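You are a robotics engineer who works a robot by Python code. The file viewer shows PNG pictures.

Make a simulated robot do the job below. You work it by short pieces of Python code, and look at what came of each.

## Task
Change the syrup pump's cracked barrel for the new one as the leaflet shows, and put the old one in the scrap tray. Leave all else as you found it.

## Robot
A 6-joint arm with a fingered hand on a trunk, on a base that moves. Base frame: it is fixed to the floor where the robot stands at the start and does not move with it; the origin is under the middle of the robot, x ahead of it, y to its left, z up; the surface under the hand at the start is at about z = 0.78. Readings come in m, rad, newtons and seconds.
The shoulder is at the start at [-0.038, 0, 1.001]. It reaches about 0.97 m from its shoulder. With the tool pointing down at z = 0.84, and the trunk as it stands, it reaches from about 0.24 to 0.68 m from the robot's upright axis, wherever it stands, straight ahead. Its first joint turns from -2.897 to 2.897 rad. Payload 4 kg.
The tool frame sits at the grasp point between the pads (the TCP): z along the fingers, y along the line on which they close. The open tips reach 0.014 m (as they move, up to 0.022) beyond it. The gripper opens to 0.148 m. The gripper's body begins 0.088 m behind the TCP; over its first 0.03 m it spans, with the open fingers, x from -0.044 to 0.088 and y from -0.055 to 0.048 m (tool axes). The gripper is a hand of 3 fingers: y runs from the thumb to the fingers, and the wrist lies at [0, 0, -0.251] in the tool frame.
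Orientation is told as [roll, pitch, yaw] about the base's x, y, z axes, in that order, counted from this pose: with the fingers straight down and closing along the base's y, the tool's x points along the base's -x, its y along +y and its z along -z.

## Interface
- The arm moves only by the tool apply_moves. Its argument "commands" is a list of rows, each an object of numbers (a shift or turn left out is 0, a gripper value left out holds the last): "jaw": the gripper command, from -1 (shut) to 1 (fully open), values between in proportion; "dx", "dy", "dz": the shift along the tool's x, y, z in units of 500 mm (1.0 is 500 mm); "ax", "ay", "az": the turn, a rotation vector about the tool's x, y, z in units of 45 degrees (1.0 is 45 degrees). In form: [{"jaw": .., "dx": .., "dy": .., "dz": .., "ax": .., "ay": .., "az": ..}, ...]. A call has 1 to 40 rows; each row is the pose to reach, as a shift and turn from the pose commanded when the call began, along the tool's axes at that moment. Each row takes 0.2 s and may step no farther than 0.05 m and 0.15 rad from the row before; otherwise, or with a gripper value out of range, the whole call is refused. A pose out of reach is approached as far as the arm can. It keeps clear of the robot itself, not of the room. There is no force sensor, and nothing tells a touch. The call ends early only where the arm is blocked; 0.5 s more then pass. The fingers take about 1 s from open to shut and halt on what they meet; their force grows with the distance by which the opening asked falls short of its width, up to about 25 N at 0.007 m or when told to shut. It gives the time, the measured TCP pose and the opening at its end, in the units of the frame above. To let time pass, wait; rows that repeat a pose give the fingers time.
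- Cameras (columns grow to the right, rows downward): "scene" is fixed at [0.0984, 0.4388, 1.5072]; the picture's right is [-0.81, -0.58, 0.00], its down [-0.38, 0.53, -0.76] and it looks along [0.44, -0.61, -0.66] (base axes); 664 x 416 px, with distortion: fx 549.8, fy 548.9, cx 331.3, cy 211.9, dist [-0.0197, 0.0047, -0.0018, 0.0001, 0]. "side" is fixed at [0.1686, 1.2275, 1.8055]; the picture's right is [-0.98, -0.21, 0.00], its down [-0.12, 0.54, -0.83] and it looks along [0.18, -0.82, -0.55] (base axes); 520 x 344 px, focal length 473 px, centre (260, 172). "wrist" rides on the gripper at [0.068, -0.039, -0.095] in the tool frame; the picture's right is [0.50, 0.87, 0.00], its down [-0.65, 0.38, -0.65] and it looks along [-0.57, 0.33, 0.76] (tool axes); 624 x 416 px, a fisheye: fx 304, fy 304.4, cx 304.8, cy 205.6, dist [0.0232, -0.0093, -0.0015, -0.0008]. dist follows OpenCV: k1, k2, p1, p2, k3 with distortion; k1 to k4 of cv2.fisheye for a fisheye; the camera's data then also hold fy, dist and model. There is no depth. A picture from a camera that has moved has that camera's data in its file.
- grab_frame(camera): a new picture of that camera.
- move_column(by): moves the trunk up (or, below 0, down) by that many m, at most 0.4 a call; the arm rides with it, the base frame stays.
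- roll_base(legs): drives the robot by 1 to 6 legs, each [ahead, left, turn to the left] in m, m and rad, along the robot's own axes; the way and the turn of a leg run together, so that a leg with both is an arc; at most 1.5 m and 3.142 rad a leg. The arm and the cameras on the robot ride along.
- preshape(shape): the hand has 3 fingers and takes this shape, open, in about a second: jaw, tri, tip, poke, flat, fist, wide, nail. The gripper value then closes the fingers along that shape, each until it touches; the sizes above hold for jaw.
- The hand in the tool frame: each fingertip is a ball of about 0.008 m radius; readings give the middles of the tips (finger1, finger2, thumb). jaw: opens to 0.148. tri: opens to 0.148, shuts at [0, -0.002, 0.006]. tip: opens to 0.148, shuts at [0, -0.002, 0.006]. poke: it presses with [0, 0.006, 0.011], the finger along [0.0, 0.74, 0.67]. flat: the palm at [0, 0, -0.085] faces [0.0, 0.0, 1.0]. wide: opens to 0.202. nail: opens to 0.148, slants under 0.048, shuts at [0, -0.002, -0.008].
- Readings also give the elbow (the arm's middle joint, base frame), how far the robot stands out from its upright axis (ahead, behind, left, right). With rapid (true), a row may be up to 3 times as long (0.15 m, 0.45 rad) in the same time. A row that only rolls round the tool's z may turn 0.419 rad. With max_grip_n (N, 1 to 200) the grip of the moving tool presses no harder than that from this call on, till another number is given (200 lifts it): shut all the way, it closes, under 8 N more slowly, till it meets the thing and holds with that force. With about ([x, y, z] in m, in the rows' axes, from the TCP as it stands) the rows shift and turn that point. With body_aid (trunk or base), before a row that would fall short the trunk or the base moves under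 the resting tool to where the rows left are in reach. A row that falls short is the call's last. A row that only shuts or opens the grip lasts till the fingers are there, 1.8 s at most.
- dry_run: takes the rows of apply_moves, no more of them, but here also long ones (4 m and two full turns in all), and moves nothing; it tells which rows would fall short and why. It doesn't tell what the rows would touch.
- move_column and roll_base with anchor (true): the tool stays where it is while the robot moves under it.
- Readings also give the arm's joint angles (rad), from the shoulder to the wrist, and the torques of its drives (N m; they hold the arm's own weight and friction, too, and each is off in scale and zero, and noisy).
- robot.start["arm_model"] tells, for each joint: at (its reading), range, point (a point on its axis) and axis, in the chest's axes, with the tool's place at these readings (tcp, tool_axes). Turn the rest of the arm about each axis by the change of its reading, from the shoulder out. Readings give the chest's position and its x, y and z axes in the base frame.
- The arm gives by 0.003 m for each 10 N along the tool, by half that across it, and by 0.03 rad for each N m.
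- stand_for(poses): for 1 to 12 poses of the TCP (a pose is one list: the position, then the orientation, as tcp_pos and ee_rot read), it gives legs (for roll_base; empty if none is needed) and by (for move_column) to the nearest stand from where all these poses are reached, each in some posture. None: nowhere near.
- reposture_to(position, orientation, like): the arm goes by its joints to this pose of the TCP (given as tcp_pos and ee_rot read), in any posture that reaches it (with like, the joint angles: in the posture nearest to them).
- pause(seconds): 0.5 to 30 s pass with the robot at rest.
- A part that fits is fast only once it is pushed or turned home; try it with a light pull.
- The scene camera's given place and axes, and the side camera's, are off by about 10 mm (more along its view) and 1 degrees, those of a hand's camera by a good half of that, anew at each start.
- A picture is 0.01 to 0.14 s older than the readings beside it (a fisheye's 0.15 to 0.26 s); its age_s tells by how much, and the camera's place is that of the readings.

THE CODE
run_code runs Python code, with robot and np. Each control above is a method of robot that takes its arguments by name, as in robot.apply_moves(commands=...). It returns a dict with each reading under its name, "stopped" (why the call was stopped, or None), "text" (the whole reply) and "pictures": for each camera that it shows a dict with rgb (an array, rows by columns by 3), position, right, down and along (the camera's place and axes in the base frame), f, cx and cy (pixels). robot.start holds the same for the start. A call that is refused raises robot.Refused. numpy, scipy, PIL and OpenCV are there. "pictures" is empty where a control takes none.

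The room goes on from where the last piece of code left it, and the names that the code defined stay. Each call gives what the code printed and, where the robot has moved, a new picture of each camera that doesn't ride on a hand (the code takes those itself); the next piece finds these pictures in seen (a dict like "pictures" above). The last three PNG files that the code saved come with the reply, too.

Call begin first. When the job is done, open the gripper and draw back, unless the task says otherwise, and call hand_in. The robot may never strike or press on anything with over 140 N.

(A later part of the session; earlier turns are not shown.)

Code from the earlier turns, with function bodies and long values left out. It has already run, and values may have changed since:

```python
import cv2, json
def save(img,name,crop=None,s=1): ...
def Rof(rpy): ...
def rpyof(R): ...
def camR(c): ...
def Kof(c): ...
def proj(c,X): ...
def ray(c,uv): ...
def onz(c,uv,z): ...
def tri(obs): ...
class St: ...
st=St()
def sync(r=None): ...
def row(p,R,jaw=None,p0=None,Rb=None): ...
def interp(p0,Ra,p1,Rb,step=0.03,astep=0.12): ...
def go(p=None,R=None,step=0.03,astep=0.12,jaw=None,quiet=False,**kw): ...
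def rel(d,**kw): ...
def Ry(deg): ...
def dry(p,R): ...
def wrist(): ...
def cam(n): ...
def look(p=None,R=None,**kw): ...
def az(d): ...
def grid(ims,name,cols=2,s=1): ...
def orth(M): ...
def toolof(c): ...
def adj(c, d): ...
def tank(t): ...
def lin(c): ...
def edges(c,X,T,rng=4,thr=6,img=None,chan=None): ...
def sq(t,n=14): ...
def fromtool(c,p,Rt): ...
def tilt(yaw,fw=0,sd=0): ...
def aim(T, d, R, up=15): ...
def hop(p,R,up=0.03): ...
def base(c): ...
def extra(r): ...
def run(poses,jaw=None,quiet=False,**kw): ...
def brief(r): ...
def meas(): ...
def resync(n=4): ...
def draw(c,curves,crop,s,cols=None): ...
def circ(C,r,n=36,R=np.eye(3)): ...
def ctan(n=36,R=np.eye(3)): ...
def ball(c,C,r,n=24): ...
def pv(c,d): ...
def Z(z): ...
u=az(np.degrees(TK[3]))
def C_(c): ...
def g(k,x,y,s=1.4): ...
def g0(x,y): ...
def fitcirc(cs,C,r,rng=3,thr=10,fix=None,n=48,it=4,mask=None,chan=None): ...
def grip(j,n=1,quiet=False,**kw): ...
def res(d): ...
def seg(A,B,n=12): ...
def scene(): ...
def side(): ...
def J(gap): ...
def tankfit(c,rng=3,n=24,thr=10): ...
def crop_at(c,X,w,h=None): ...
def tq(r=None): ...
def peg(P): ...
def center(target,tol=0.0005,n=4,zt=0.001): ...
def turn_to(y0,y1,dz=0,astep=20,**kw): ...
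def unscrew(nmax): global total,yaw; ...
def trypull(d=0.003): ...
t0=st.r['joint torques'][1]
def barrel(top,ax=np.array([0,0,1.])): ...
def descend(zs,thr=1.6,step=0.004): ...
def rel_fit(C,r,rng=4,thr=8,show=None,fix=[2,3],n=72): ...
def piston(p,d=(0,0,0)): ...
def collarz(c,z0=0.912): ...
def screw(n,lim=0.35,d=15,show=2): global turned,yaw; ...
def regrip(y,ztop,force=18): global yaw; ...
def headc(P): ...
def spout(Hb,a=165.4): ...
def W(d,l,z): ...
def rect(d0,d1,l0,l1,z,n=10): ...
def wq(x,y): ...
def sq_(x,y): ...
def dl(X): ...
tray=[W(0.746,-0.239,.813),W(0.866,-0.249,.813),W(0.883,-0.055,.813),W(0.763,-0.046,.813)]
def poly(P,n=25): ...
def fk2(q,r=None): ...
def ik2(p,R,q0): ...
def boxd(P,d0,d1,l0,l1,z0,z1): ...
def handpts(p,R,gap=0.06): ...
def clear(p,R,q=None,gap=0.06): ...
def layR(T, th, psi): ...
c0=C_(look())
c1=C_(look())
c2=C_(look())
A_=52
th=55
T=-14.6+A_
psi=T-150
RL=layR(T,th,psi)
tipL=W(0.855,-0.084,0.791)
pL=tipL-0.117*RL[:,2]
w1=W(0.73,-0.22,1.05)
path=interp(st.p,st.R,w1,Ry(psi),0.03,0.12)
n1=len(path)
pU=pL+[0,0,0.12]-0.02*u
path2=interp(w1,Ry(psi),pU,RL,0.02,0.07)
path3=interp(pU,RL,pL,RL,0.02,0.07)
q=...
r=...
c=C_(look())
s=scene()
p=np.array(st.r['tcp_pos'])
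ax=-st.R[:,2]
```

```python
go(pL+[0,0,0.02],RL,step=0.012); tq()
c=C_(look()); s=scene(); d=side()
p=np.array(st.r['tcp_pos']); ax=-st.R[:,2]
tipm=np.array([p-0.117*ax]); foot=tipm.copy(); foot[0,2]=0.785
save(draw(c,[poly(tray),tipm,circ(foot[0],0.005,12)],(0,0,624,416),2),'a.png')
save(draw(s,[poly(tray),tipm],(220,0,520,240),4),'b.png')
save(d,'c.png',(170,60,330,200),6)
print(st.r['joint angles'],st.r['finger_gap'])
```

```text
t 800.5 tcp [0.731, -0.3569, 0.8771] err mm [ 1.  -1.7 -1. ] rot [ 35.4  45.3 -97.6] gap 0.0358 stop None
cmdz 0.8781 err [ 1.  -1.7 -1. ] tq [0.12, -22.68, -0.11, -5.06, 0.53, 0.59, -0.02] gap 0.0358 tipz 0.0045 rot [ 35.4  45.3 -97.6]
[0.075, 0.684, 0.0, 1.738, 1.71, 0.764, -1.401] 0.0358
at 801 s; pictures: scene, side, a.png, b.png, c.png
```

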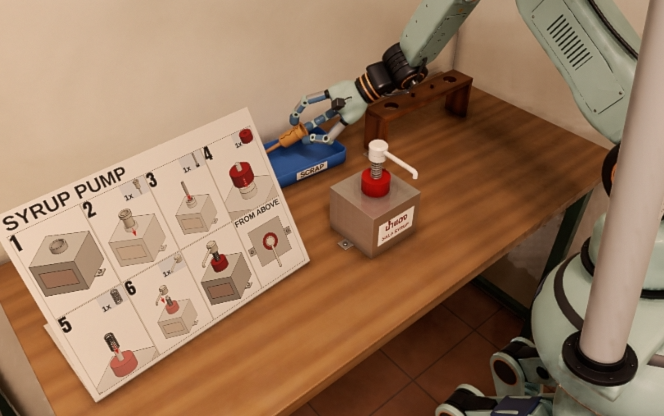

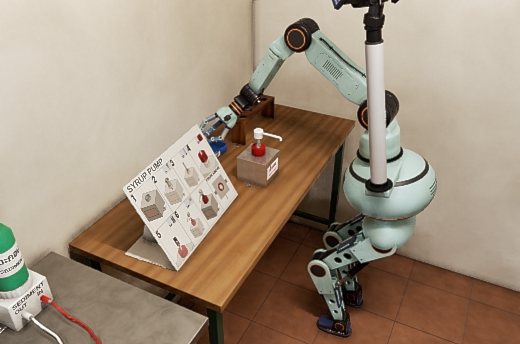

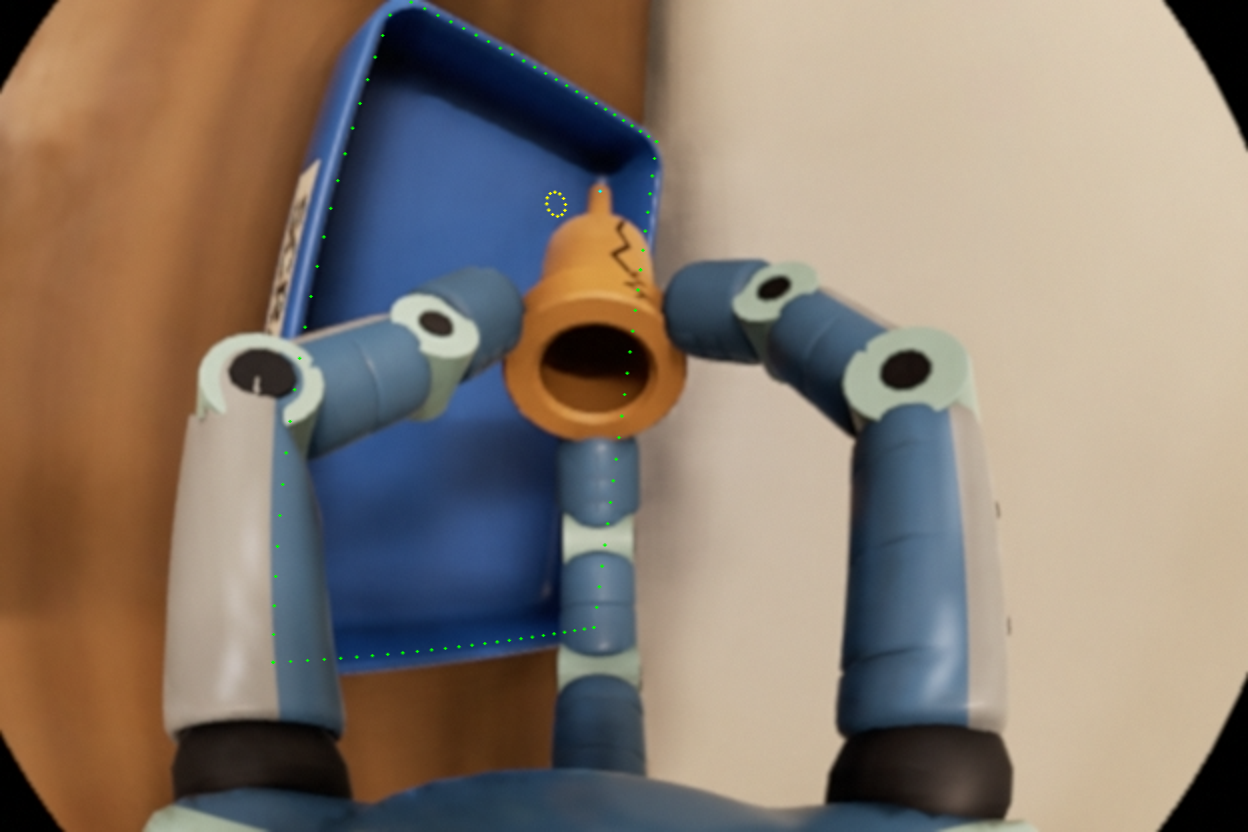

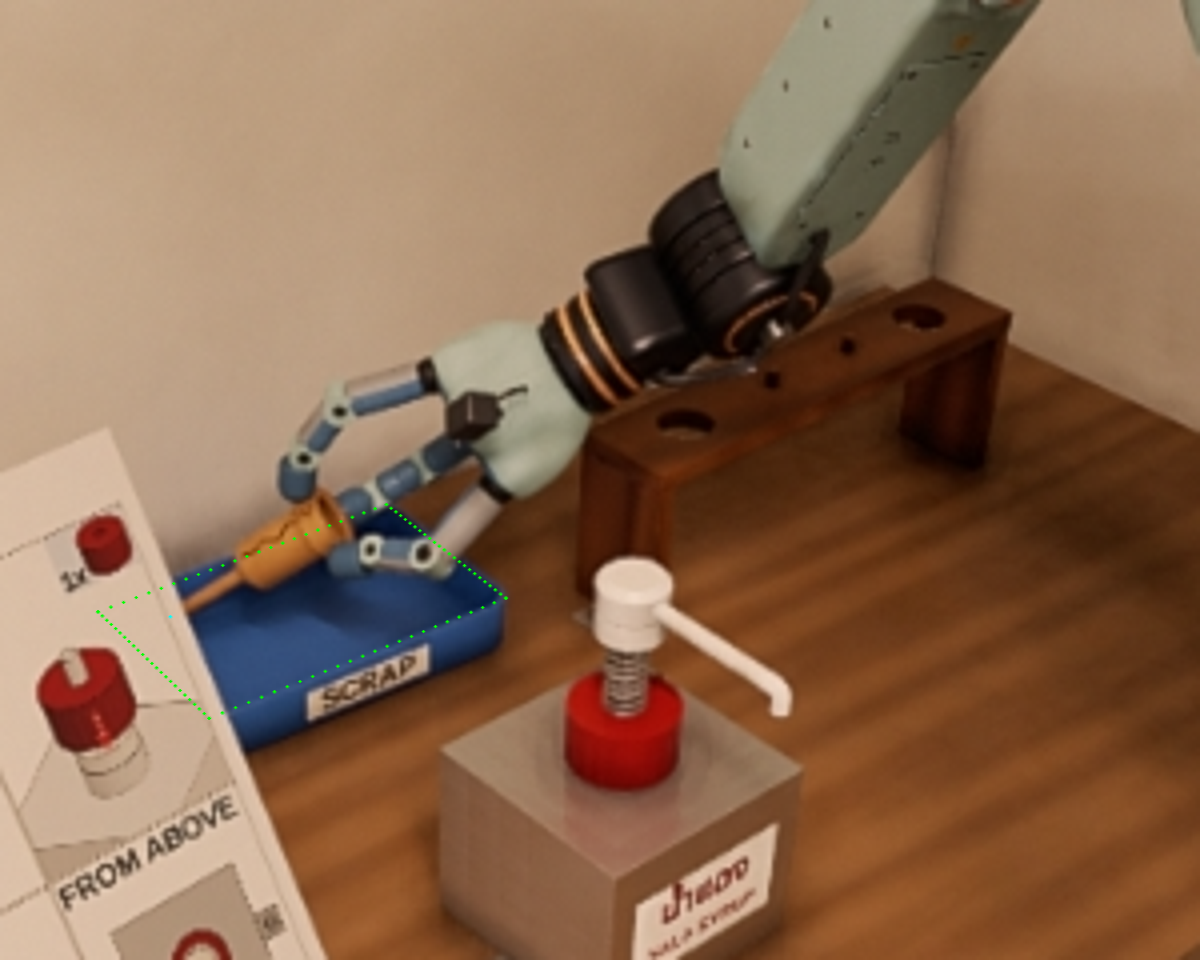

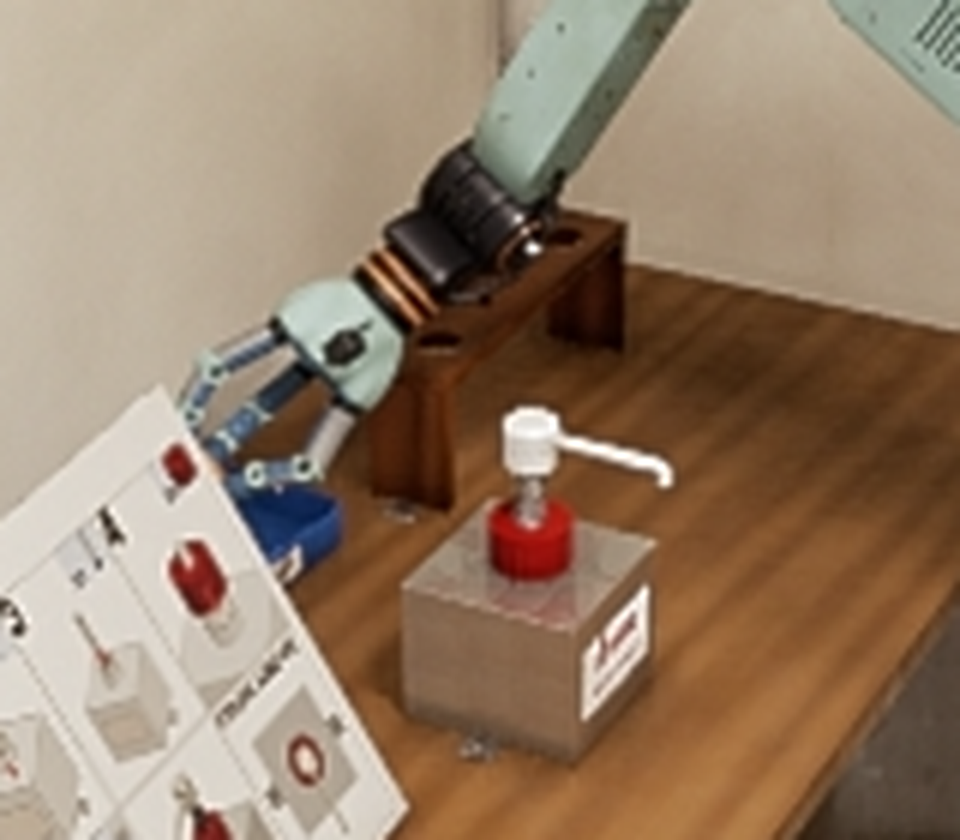

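```python
ims=[]
ref=c['rgb'][80:130,270:330].astype(float)
def tipxy(c):
    a=c['rgb'][70:104,270:335].astype(float); m=(a[...,0]-a[...,2])>50
    ys,xs=np.nonzero(m); return (xs.mean()+270).round(2),(ys.min()+70),m.sum()
print(tipxy(c))
for dz in (0.008,0.004,0.001,-0.002,-0.004):
    go(pL+[0,0,dz],step=0.005,quiet=True); tq()
    c=C_(look()); t=tipxy(c); print(dz,t); ims.append(c['rgb'][40:240,200:400])
    if dz==0.008: t0=t
    elif abs(t[0]-t0[0])>0.9: print('tip moved'); break
grid(ims,'a.png',3,3)
```

```text
(np.float64(299.5), np.int64(93), np.int64(102))
cmdz 0.8661 err [ 1.  -0.7  0.1] tq [0.42, -22.18, 0.12, -5.29, 0.42, 0.7, 0.06] gap 0.0358 tipz 0.0049 rot [ 35.5  45.3 -97.5]
0.008 (np.float64(299.6), np.int64(93), np.int64(92))
cmdz 0.8621 err [-0.3 -0.7 -0.2] tq [0.17, -22.91, -0.09, -5.16, 0.49, 0.79, 0.01] gap 0.0358 tipz 0.0049 rot [ 35.4  45.4 -97.7]
0.004 (np.float64(299.63), np.int64(94), np.int64(81))
cmdz 0.8591 err [ 0.4 -1.9 -0.3] tq [0.48, -22.71, 0.1, -4.83, 0.47, 0.85, -0.01] gap 0.0358 tipz 0.0049 rot [ 35.5  45.3 -97.6]
0.001 (np.float64(299.52), np.int64(94), np.int64(81))
cmdz 0.8561 err [-1.9  0.2 -0.1] tq [0.13, -22.52, 0.26, -5.32, 0.5, 0.79, 0.01] gap 0.0358 tipz 0.0049 rot [ 35.5  45.3 -97.6]
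-0.002 (np.float64(299.43), np.int64(94), np.int64(75))
cmdz 0.8541 err [-2.5 -0.7 -0. ] tq [0.0, -22.49, -0.03, -5.18, 0.5, 0.72, -0.01] gap 0.0358 tipz 0.0049 rot [ 35.5  45.3 -97.6]
-0.004 (np.float64(299.37), np.int64(94), np.int64(76))
at 806 s; pictures: scene, side, a.png
```

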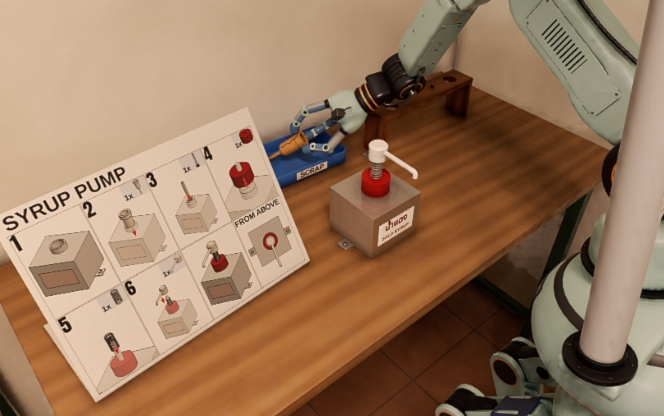

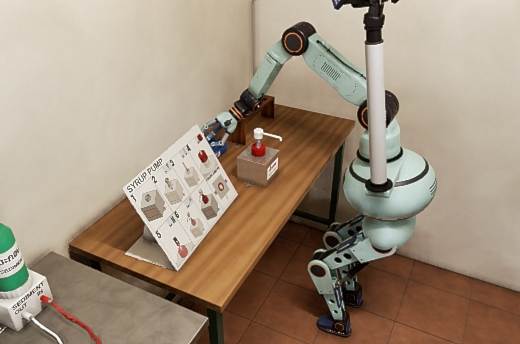

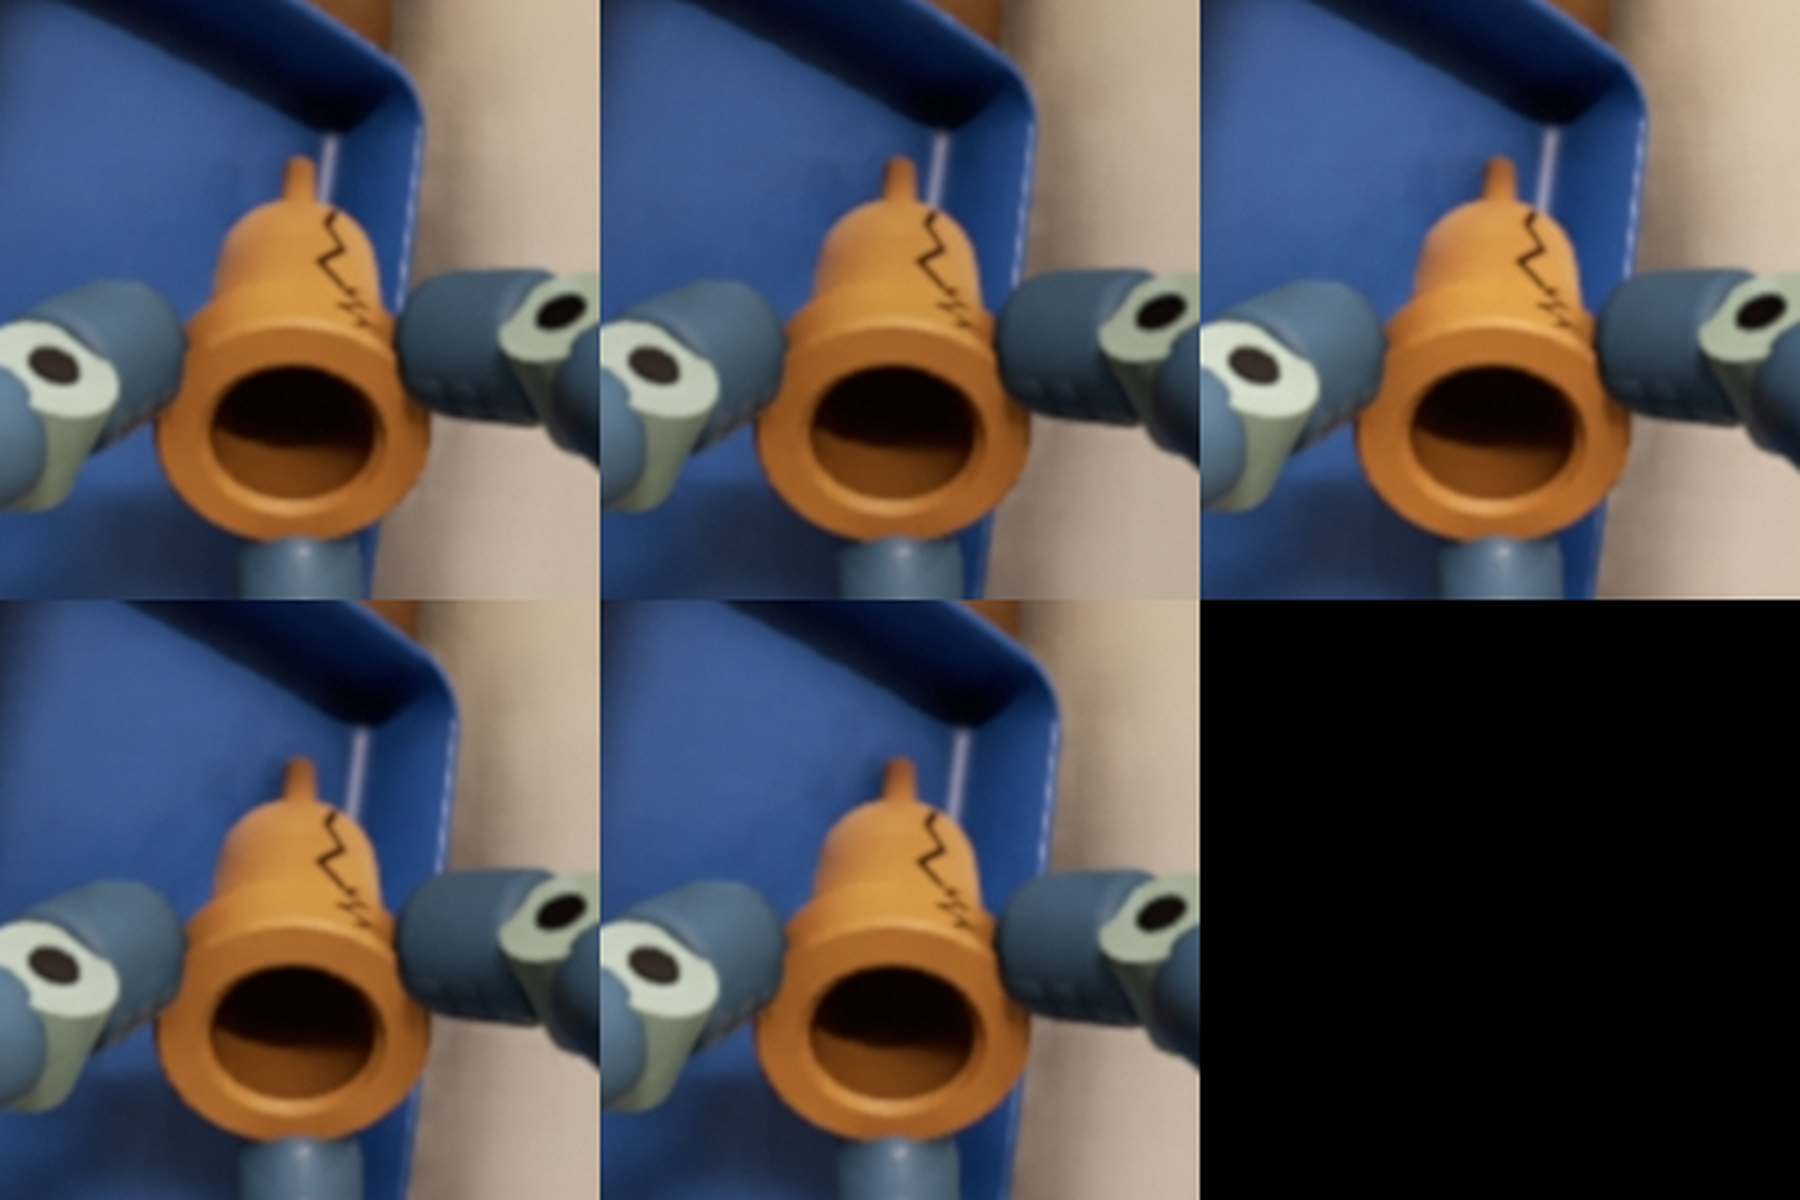

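```python
ims=[]
for g in (0.040,0.044,0.048,0.052,0.057):
    grip(J(g),n=2)
    c=C_(look()); ims.append(c['rgb'])
s=scene()
grid(ims,'a.png',3)
save(s,'b.png',(240,70,400,200),6)
```

```text
jaw -0.45945945945945943 gap 0.0393 [[0.0228, 0.0142, 0.0059], [-0.0236, 0.0127, 0.0061], [0.0, -0.0275, 0.0063]] [0.7275, -0.3559, 0.8542]
jaw -0.4054054054054054 gap 0.0456 [[0.0251, 0.0143, 0.0059], [-0.025, 0.014, 0.0045], [0.0002, -0.0287, 0.0049]] [0.7275, -0.3559, 0.8542]
jaw -0.3513513513513513 gap 0.0472 [[0.0268, 0.016, 0.0058], [-0.0277, 0.0158, 0.0061], [-0.0002, -0.0321, 0.006]] [0.7275, -0.3559, 0.8542]
jaw -0.29729729729729726 gap 0.0507 [[0.0292, 0.0168, 0.0062], [-0.0301, 0.0173, 0.0053], [0.0004, -0.0344, 0.006]] [0.7275, -0.3559, 0.8542]
jaw -0.22972972972972971 gap 0.056 [[0.0311, 0.0183, 0.0058], [-0.0312, 0.0182, 0.0062], [0.0001, -0.0368, 0.0061]] [0.7275, -0.3559, 0.8542]
at 813 s; pictures: scene, side, a.png, b.png
```

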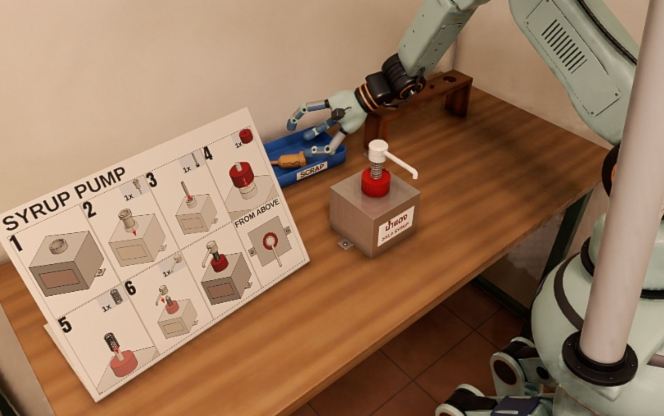

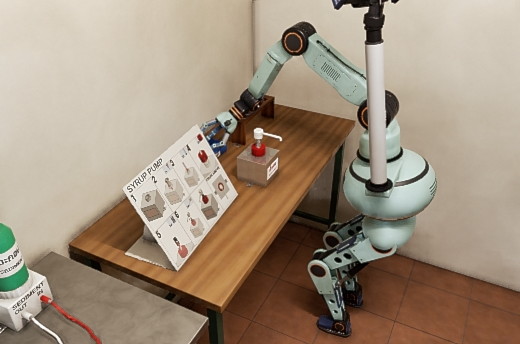

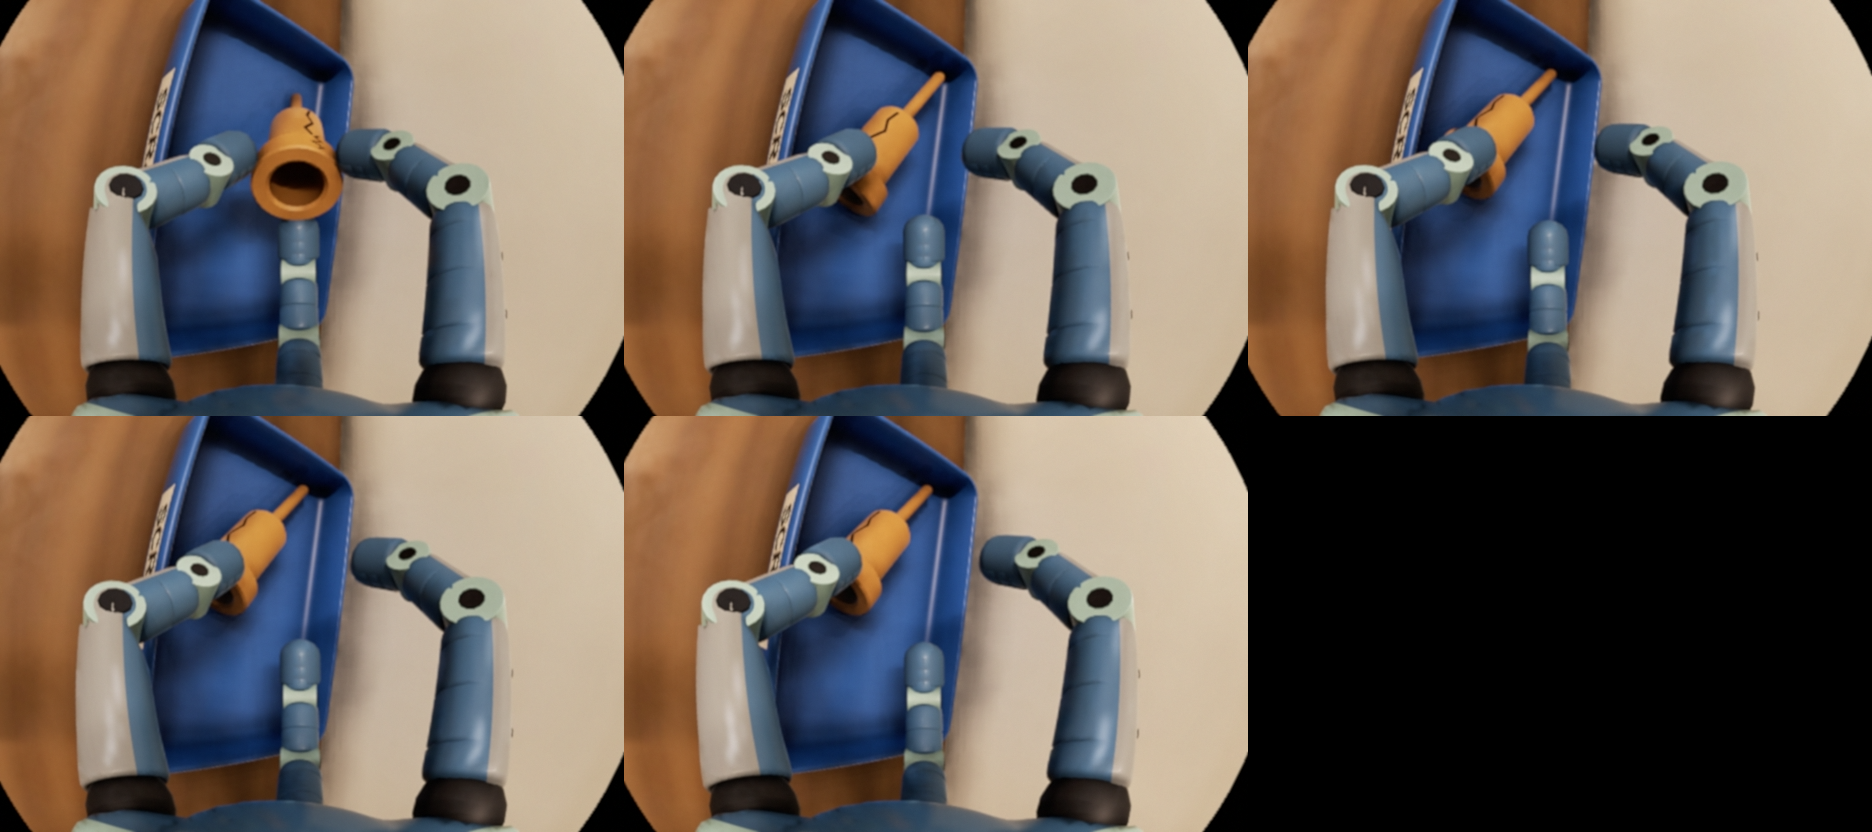

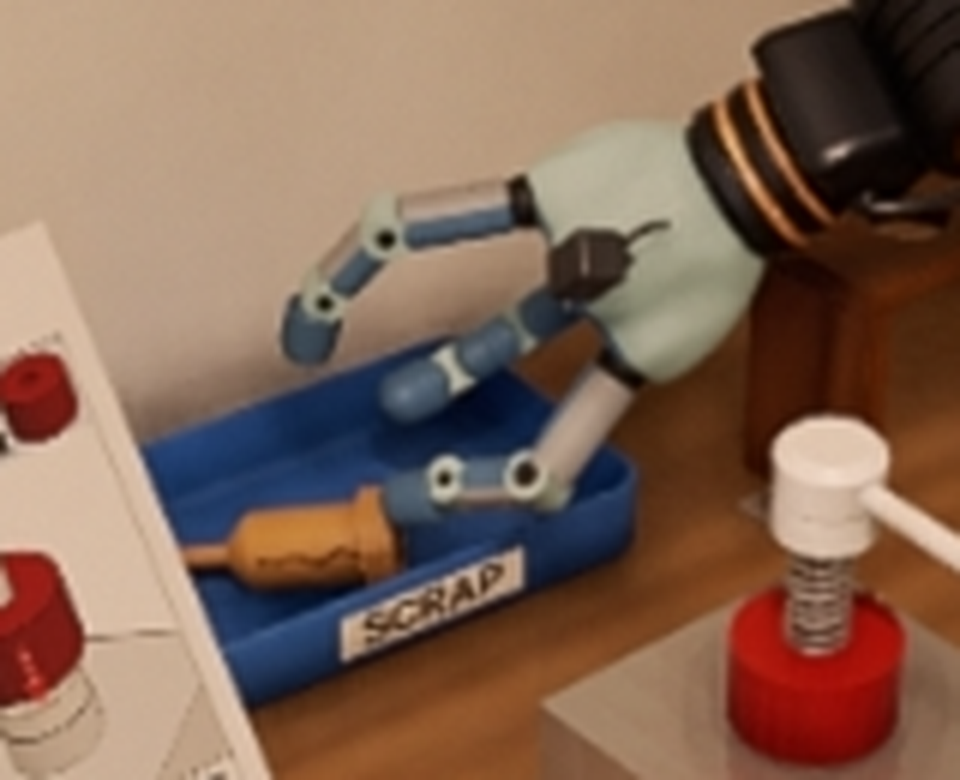

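```python
go(pU,RL,step=0.015,quiet=True)
r=run(interp(pU,RL,w1,Ry(psi),0.02,0.07))
r=go([0.66,-0.36,1.03],Ry(-44.6),jaw=0.4)
c=C_(look()); 
save(draw(c,[poly(tray)],(0,0,624,416),2),'a.png')
```

```text
t 818.6 tcp [0.6508, -0.3995, 1.0507] err mm [-0.1 -2.4  0.7] rot [   0.    -0.1 -112.7] gap 0.0561 stop None
t 821.0 tcp [0.6606, -0.3604, 1.0299] err mm [ 0.6 -0.4 -0.1] rot [ -0.2   0.  -44.7] gap 0.1032 stop None
at 821 s; pictures: scene, side, a.png
```

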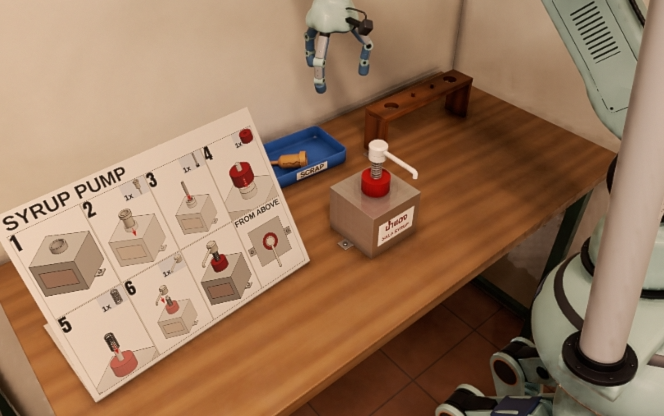

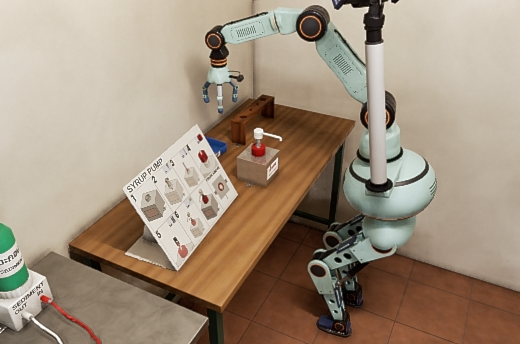

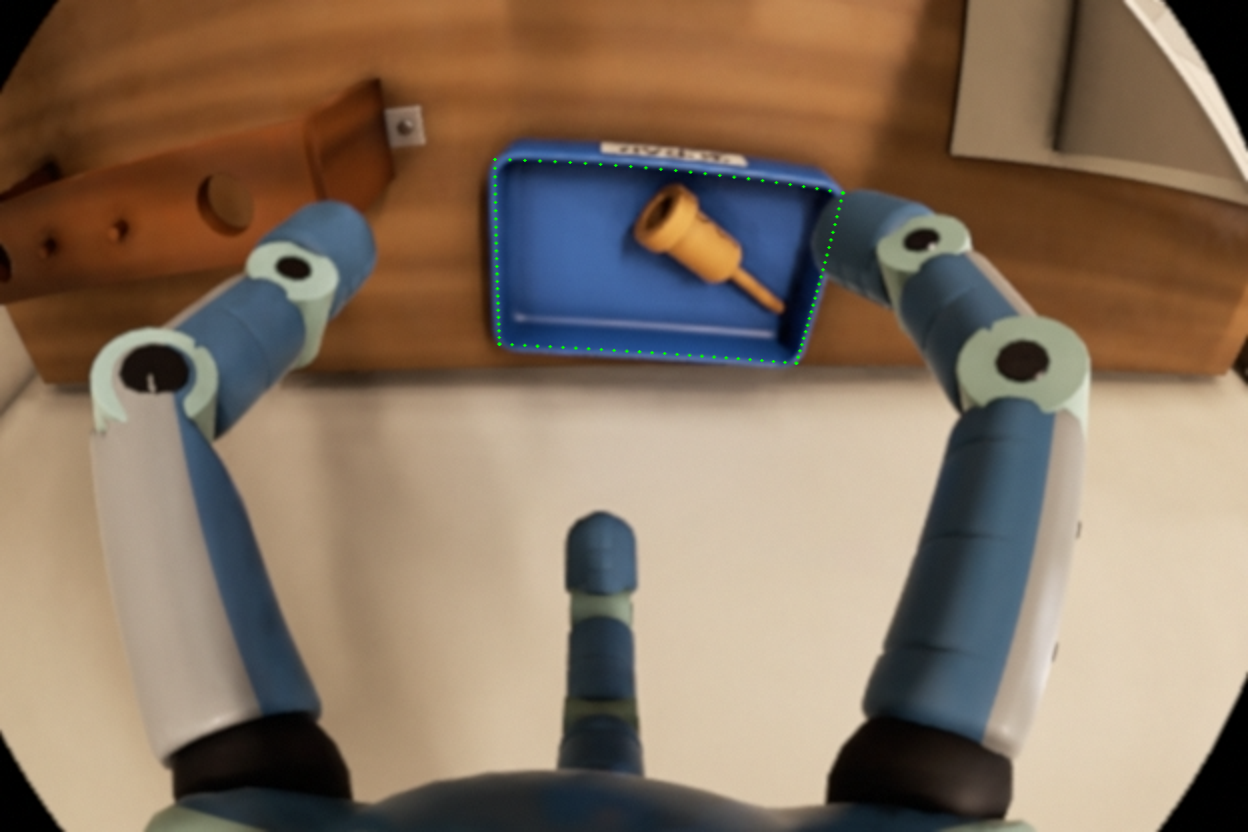

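```python
go([0.62,-0.42,1.10],quiet=True)
r=go([0.42,-0.47,1.13],jaw=1.0)
st.r=robot.pause(seconds=3); s1=scene()
st.r=robot.pause(seconds=3); s2=scene()
s0=robot.start['pictures']['scene']['rgb']
cr=(230,50,500,280)
grid([s0[cr[1]:cr[3],cr[0]:cr[2]],s2['rgb'][cr[1]:cr[3],cr[0]:cr[2]]],'a.png',2,3.4)
df=np.abs(cv2.GaussianBlur(s1['rgb'].astype(float),(0,0),1)-cv2.GaussianBlur(s2['rgb'].astype(float),(0,0),1)).max(2)
print('change at barrel over 3 s',df[140:180,265:320].max().round(1),'elsewhere',df[250:300,330:420].max().round(1))
c=C_(look()); save(c,'b.png',None,2)
print(st.r['text'])
```

```text
t 824.6 tcp [0.4183, -0.4704, 1.1319] err mm [-1.7 -0.4  1.9] rot [ -0.1  -0.3 -44.8] gap 0.1482 stop None
change at barrel over 3 s 1.8 elsewhere 1.7
time: 831.1
tcp_pos: [0.4188, -0.4704, 1.1317]
ee_rot: [-0.003, -0.002, -0.783]
finger_gap: 0.1482
shape: tri
fingertips: [[0.0706, 0.041, 0.0061], [-0.0717, 0.0409, 0.0052], [0.0003, -0.0832, 0.0058]]
joint angles: [0.199, -0.166, 0.0, 1.881, 0.03, 1.262, -1.241]
joint torques: [0.38, -9.49, 0.29, -7.11, 0.01, 0.03, -0.07]
elbow: [0.1118, -0.3184, 1.4511]
trunk travel left (down, up): [-0.229, 0.088]
robot x, y, heading: [0.1029, -0.3247, -0.246]
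stands out: [0.43, 0.301, 0.361, 0.26]
chest position: [0.0437, -0.3084, 1.0817]
chest axes: [[0.956, -0.2413, -0.1667], [0.2448, 0.9696, 0.0], [0.1617, -0.0408, 0.986]]
at 831 s; pictures: scene, side, a.png, b.png
```

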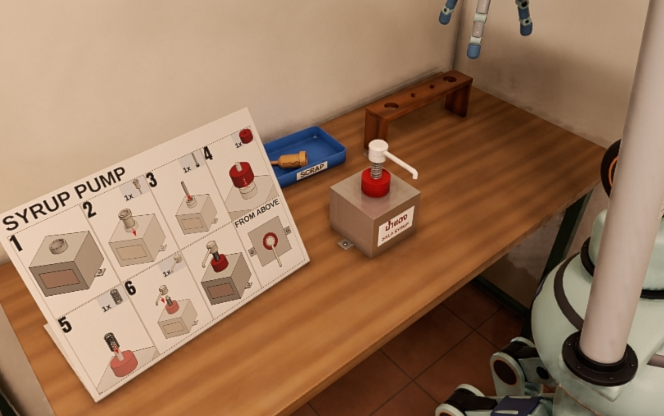

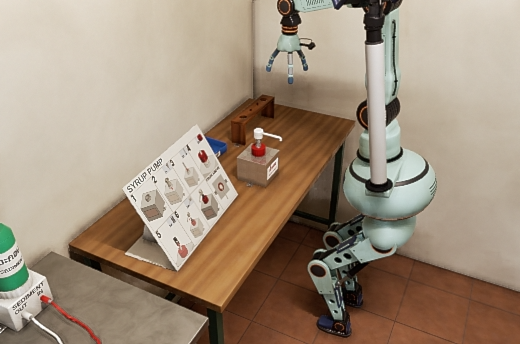

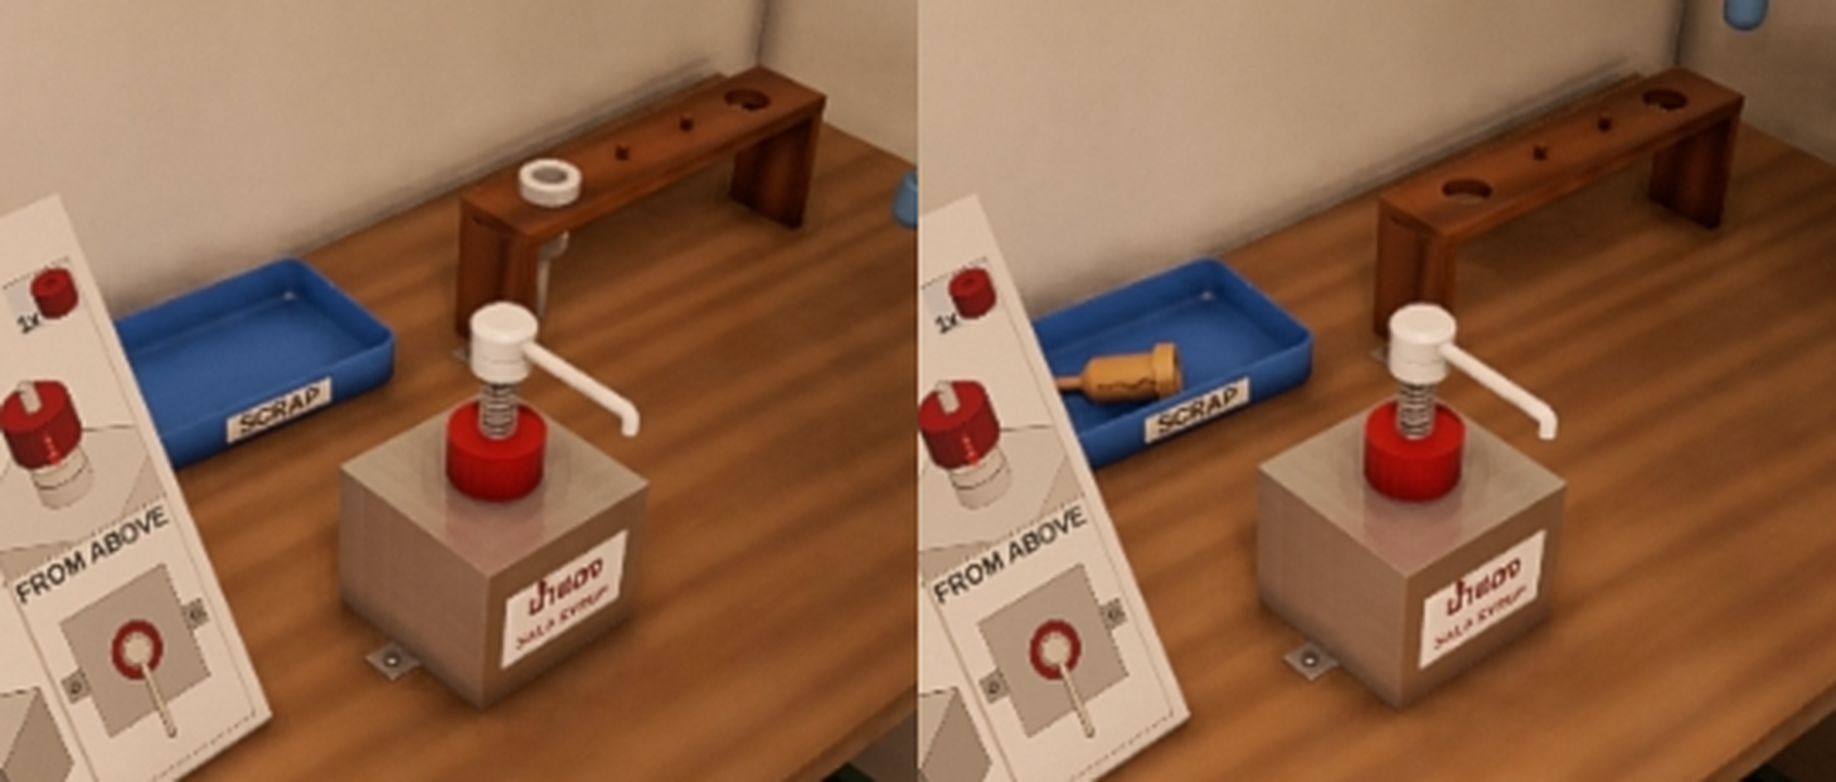

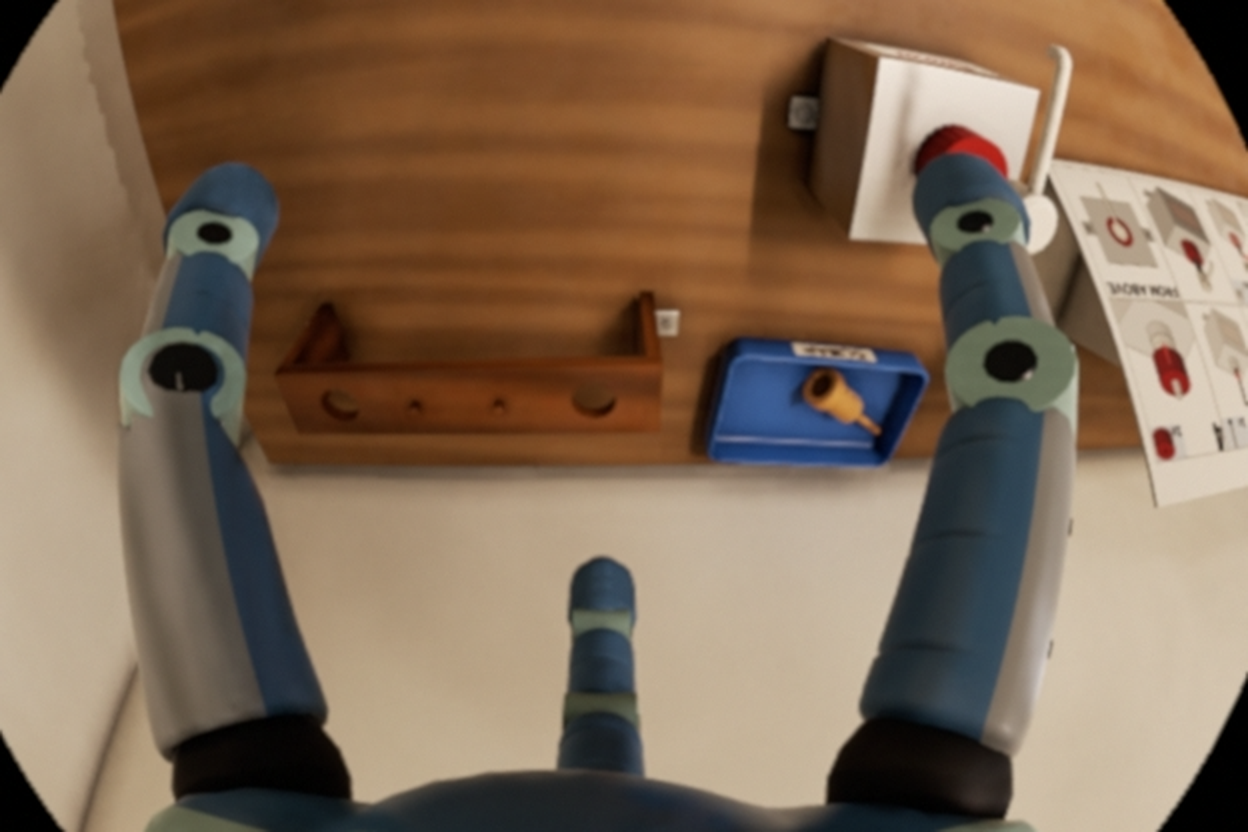

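Request:
hand_in()

```text
Handed in.
```

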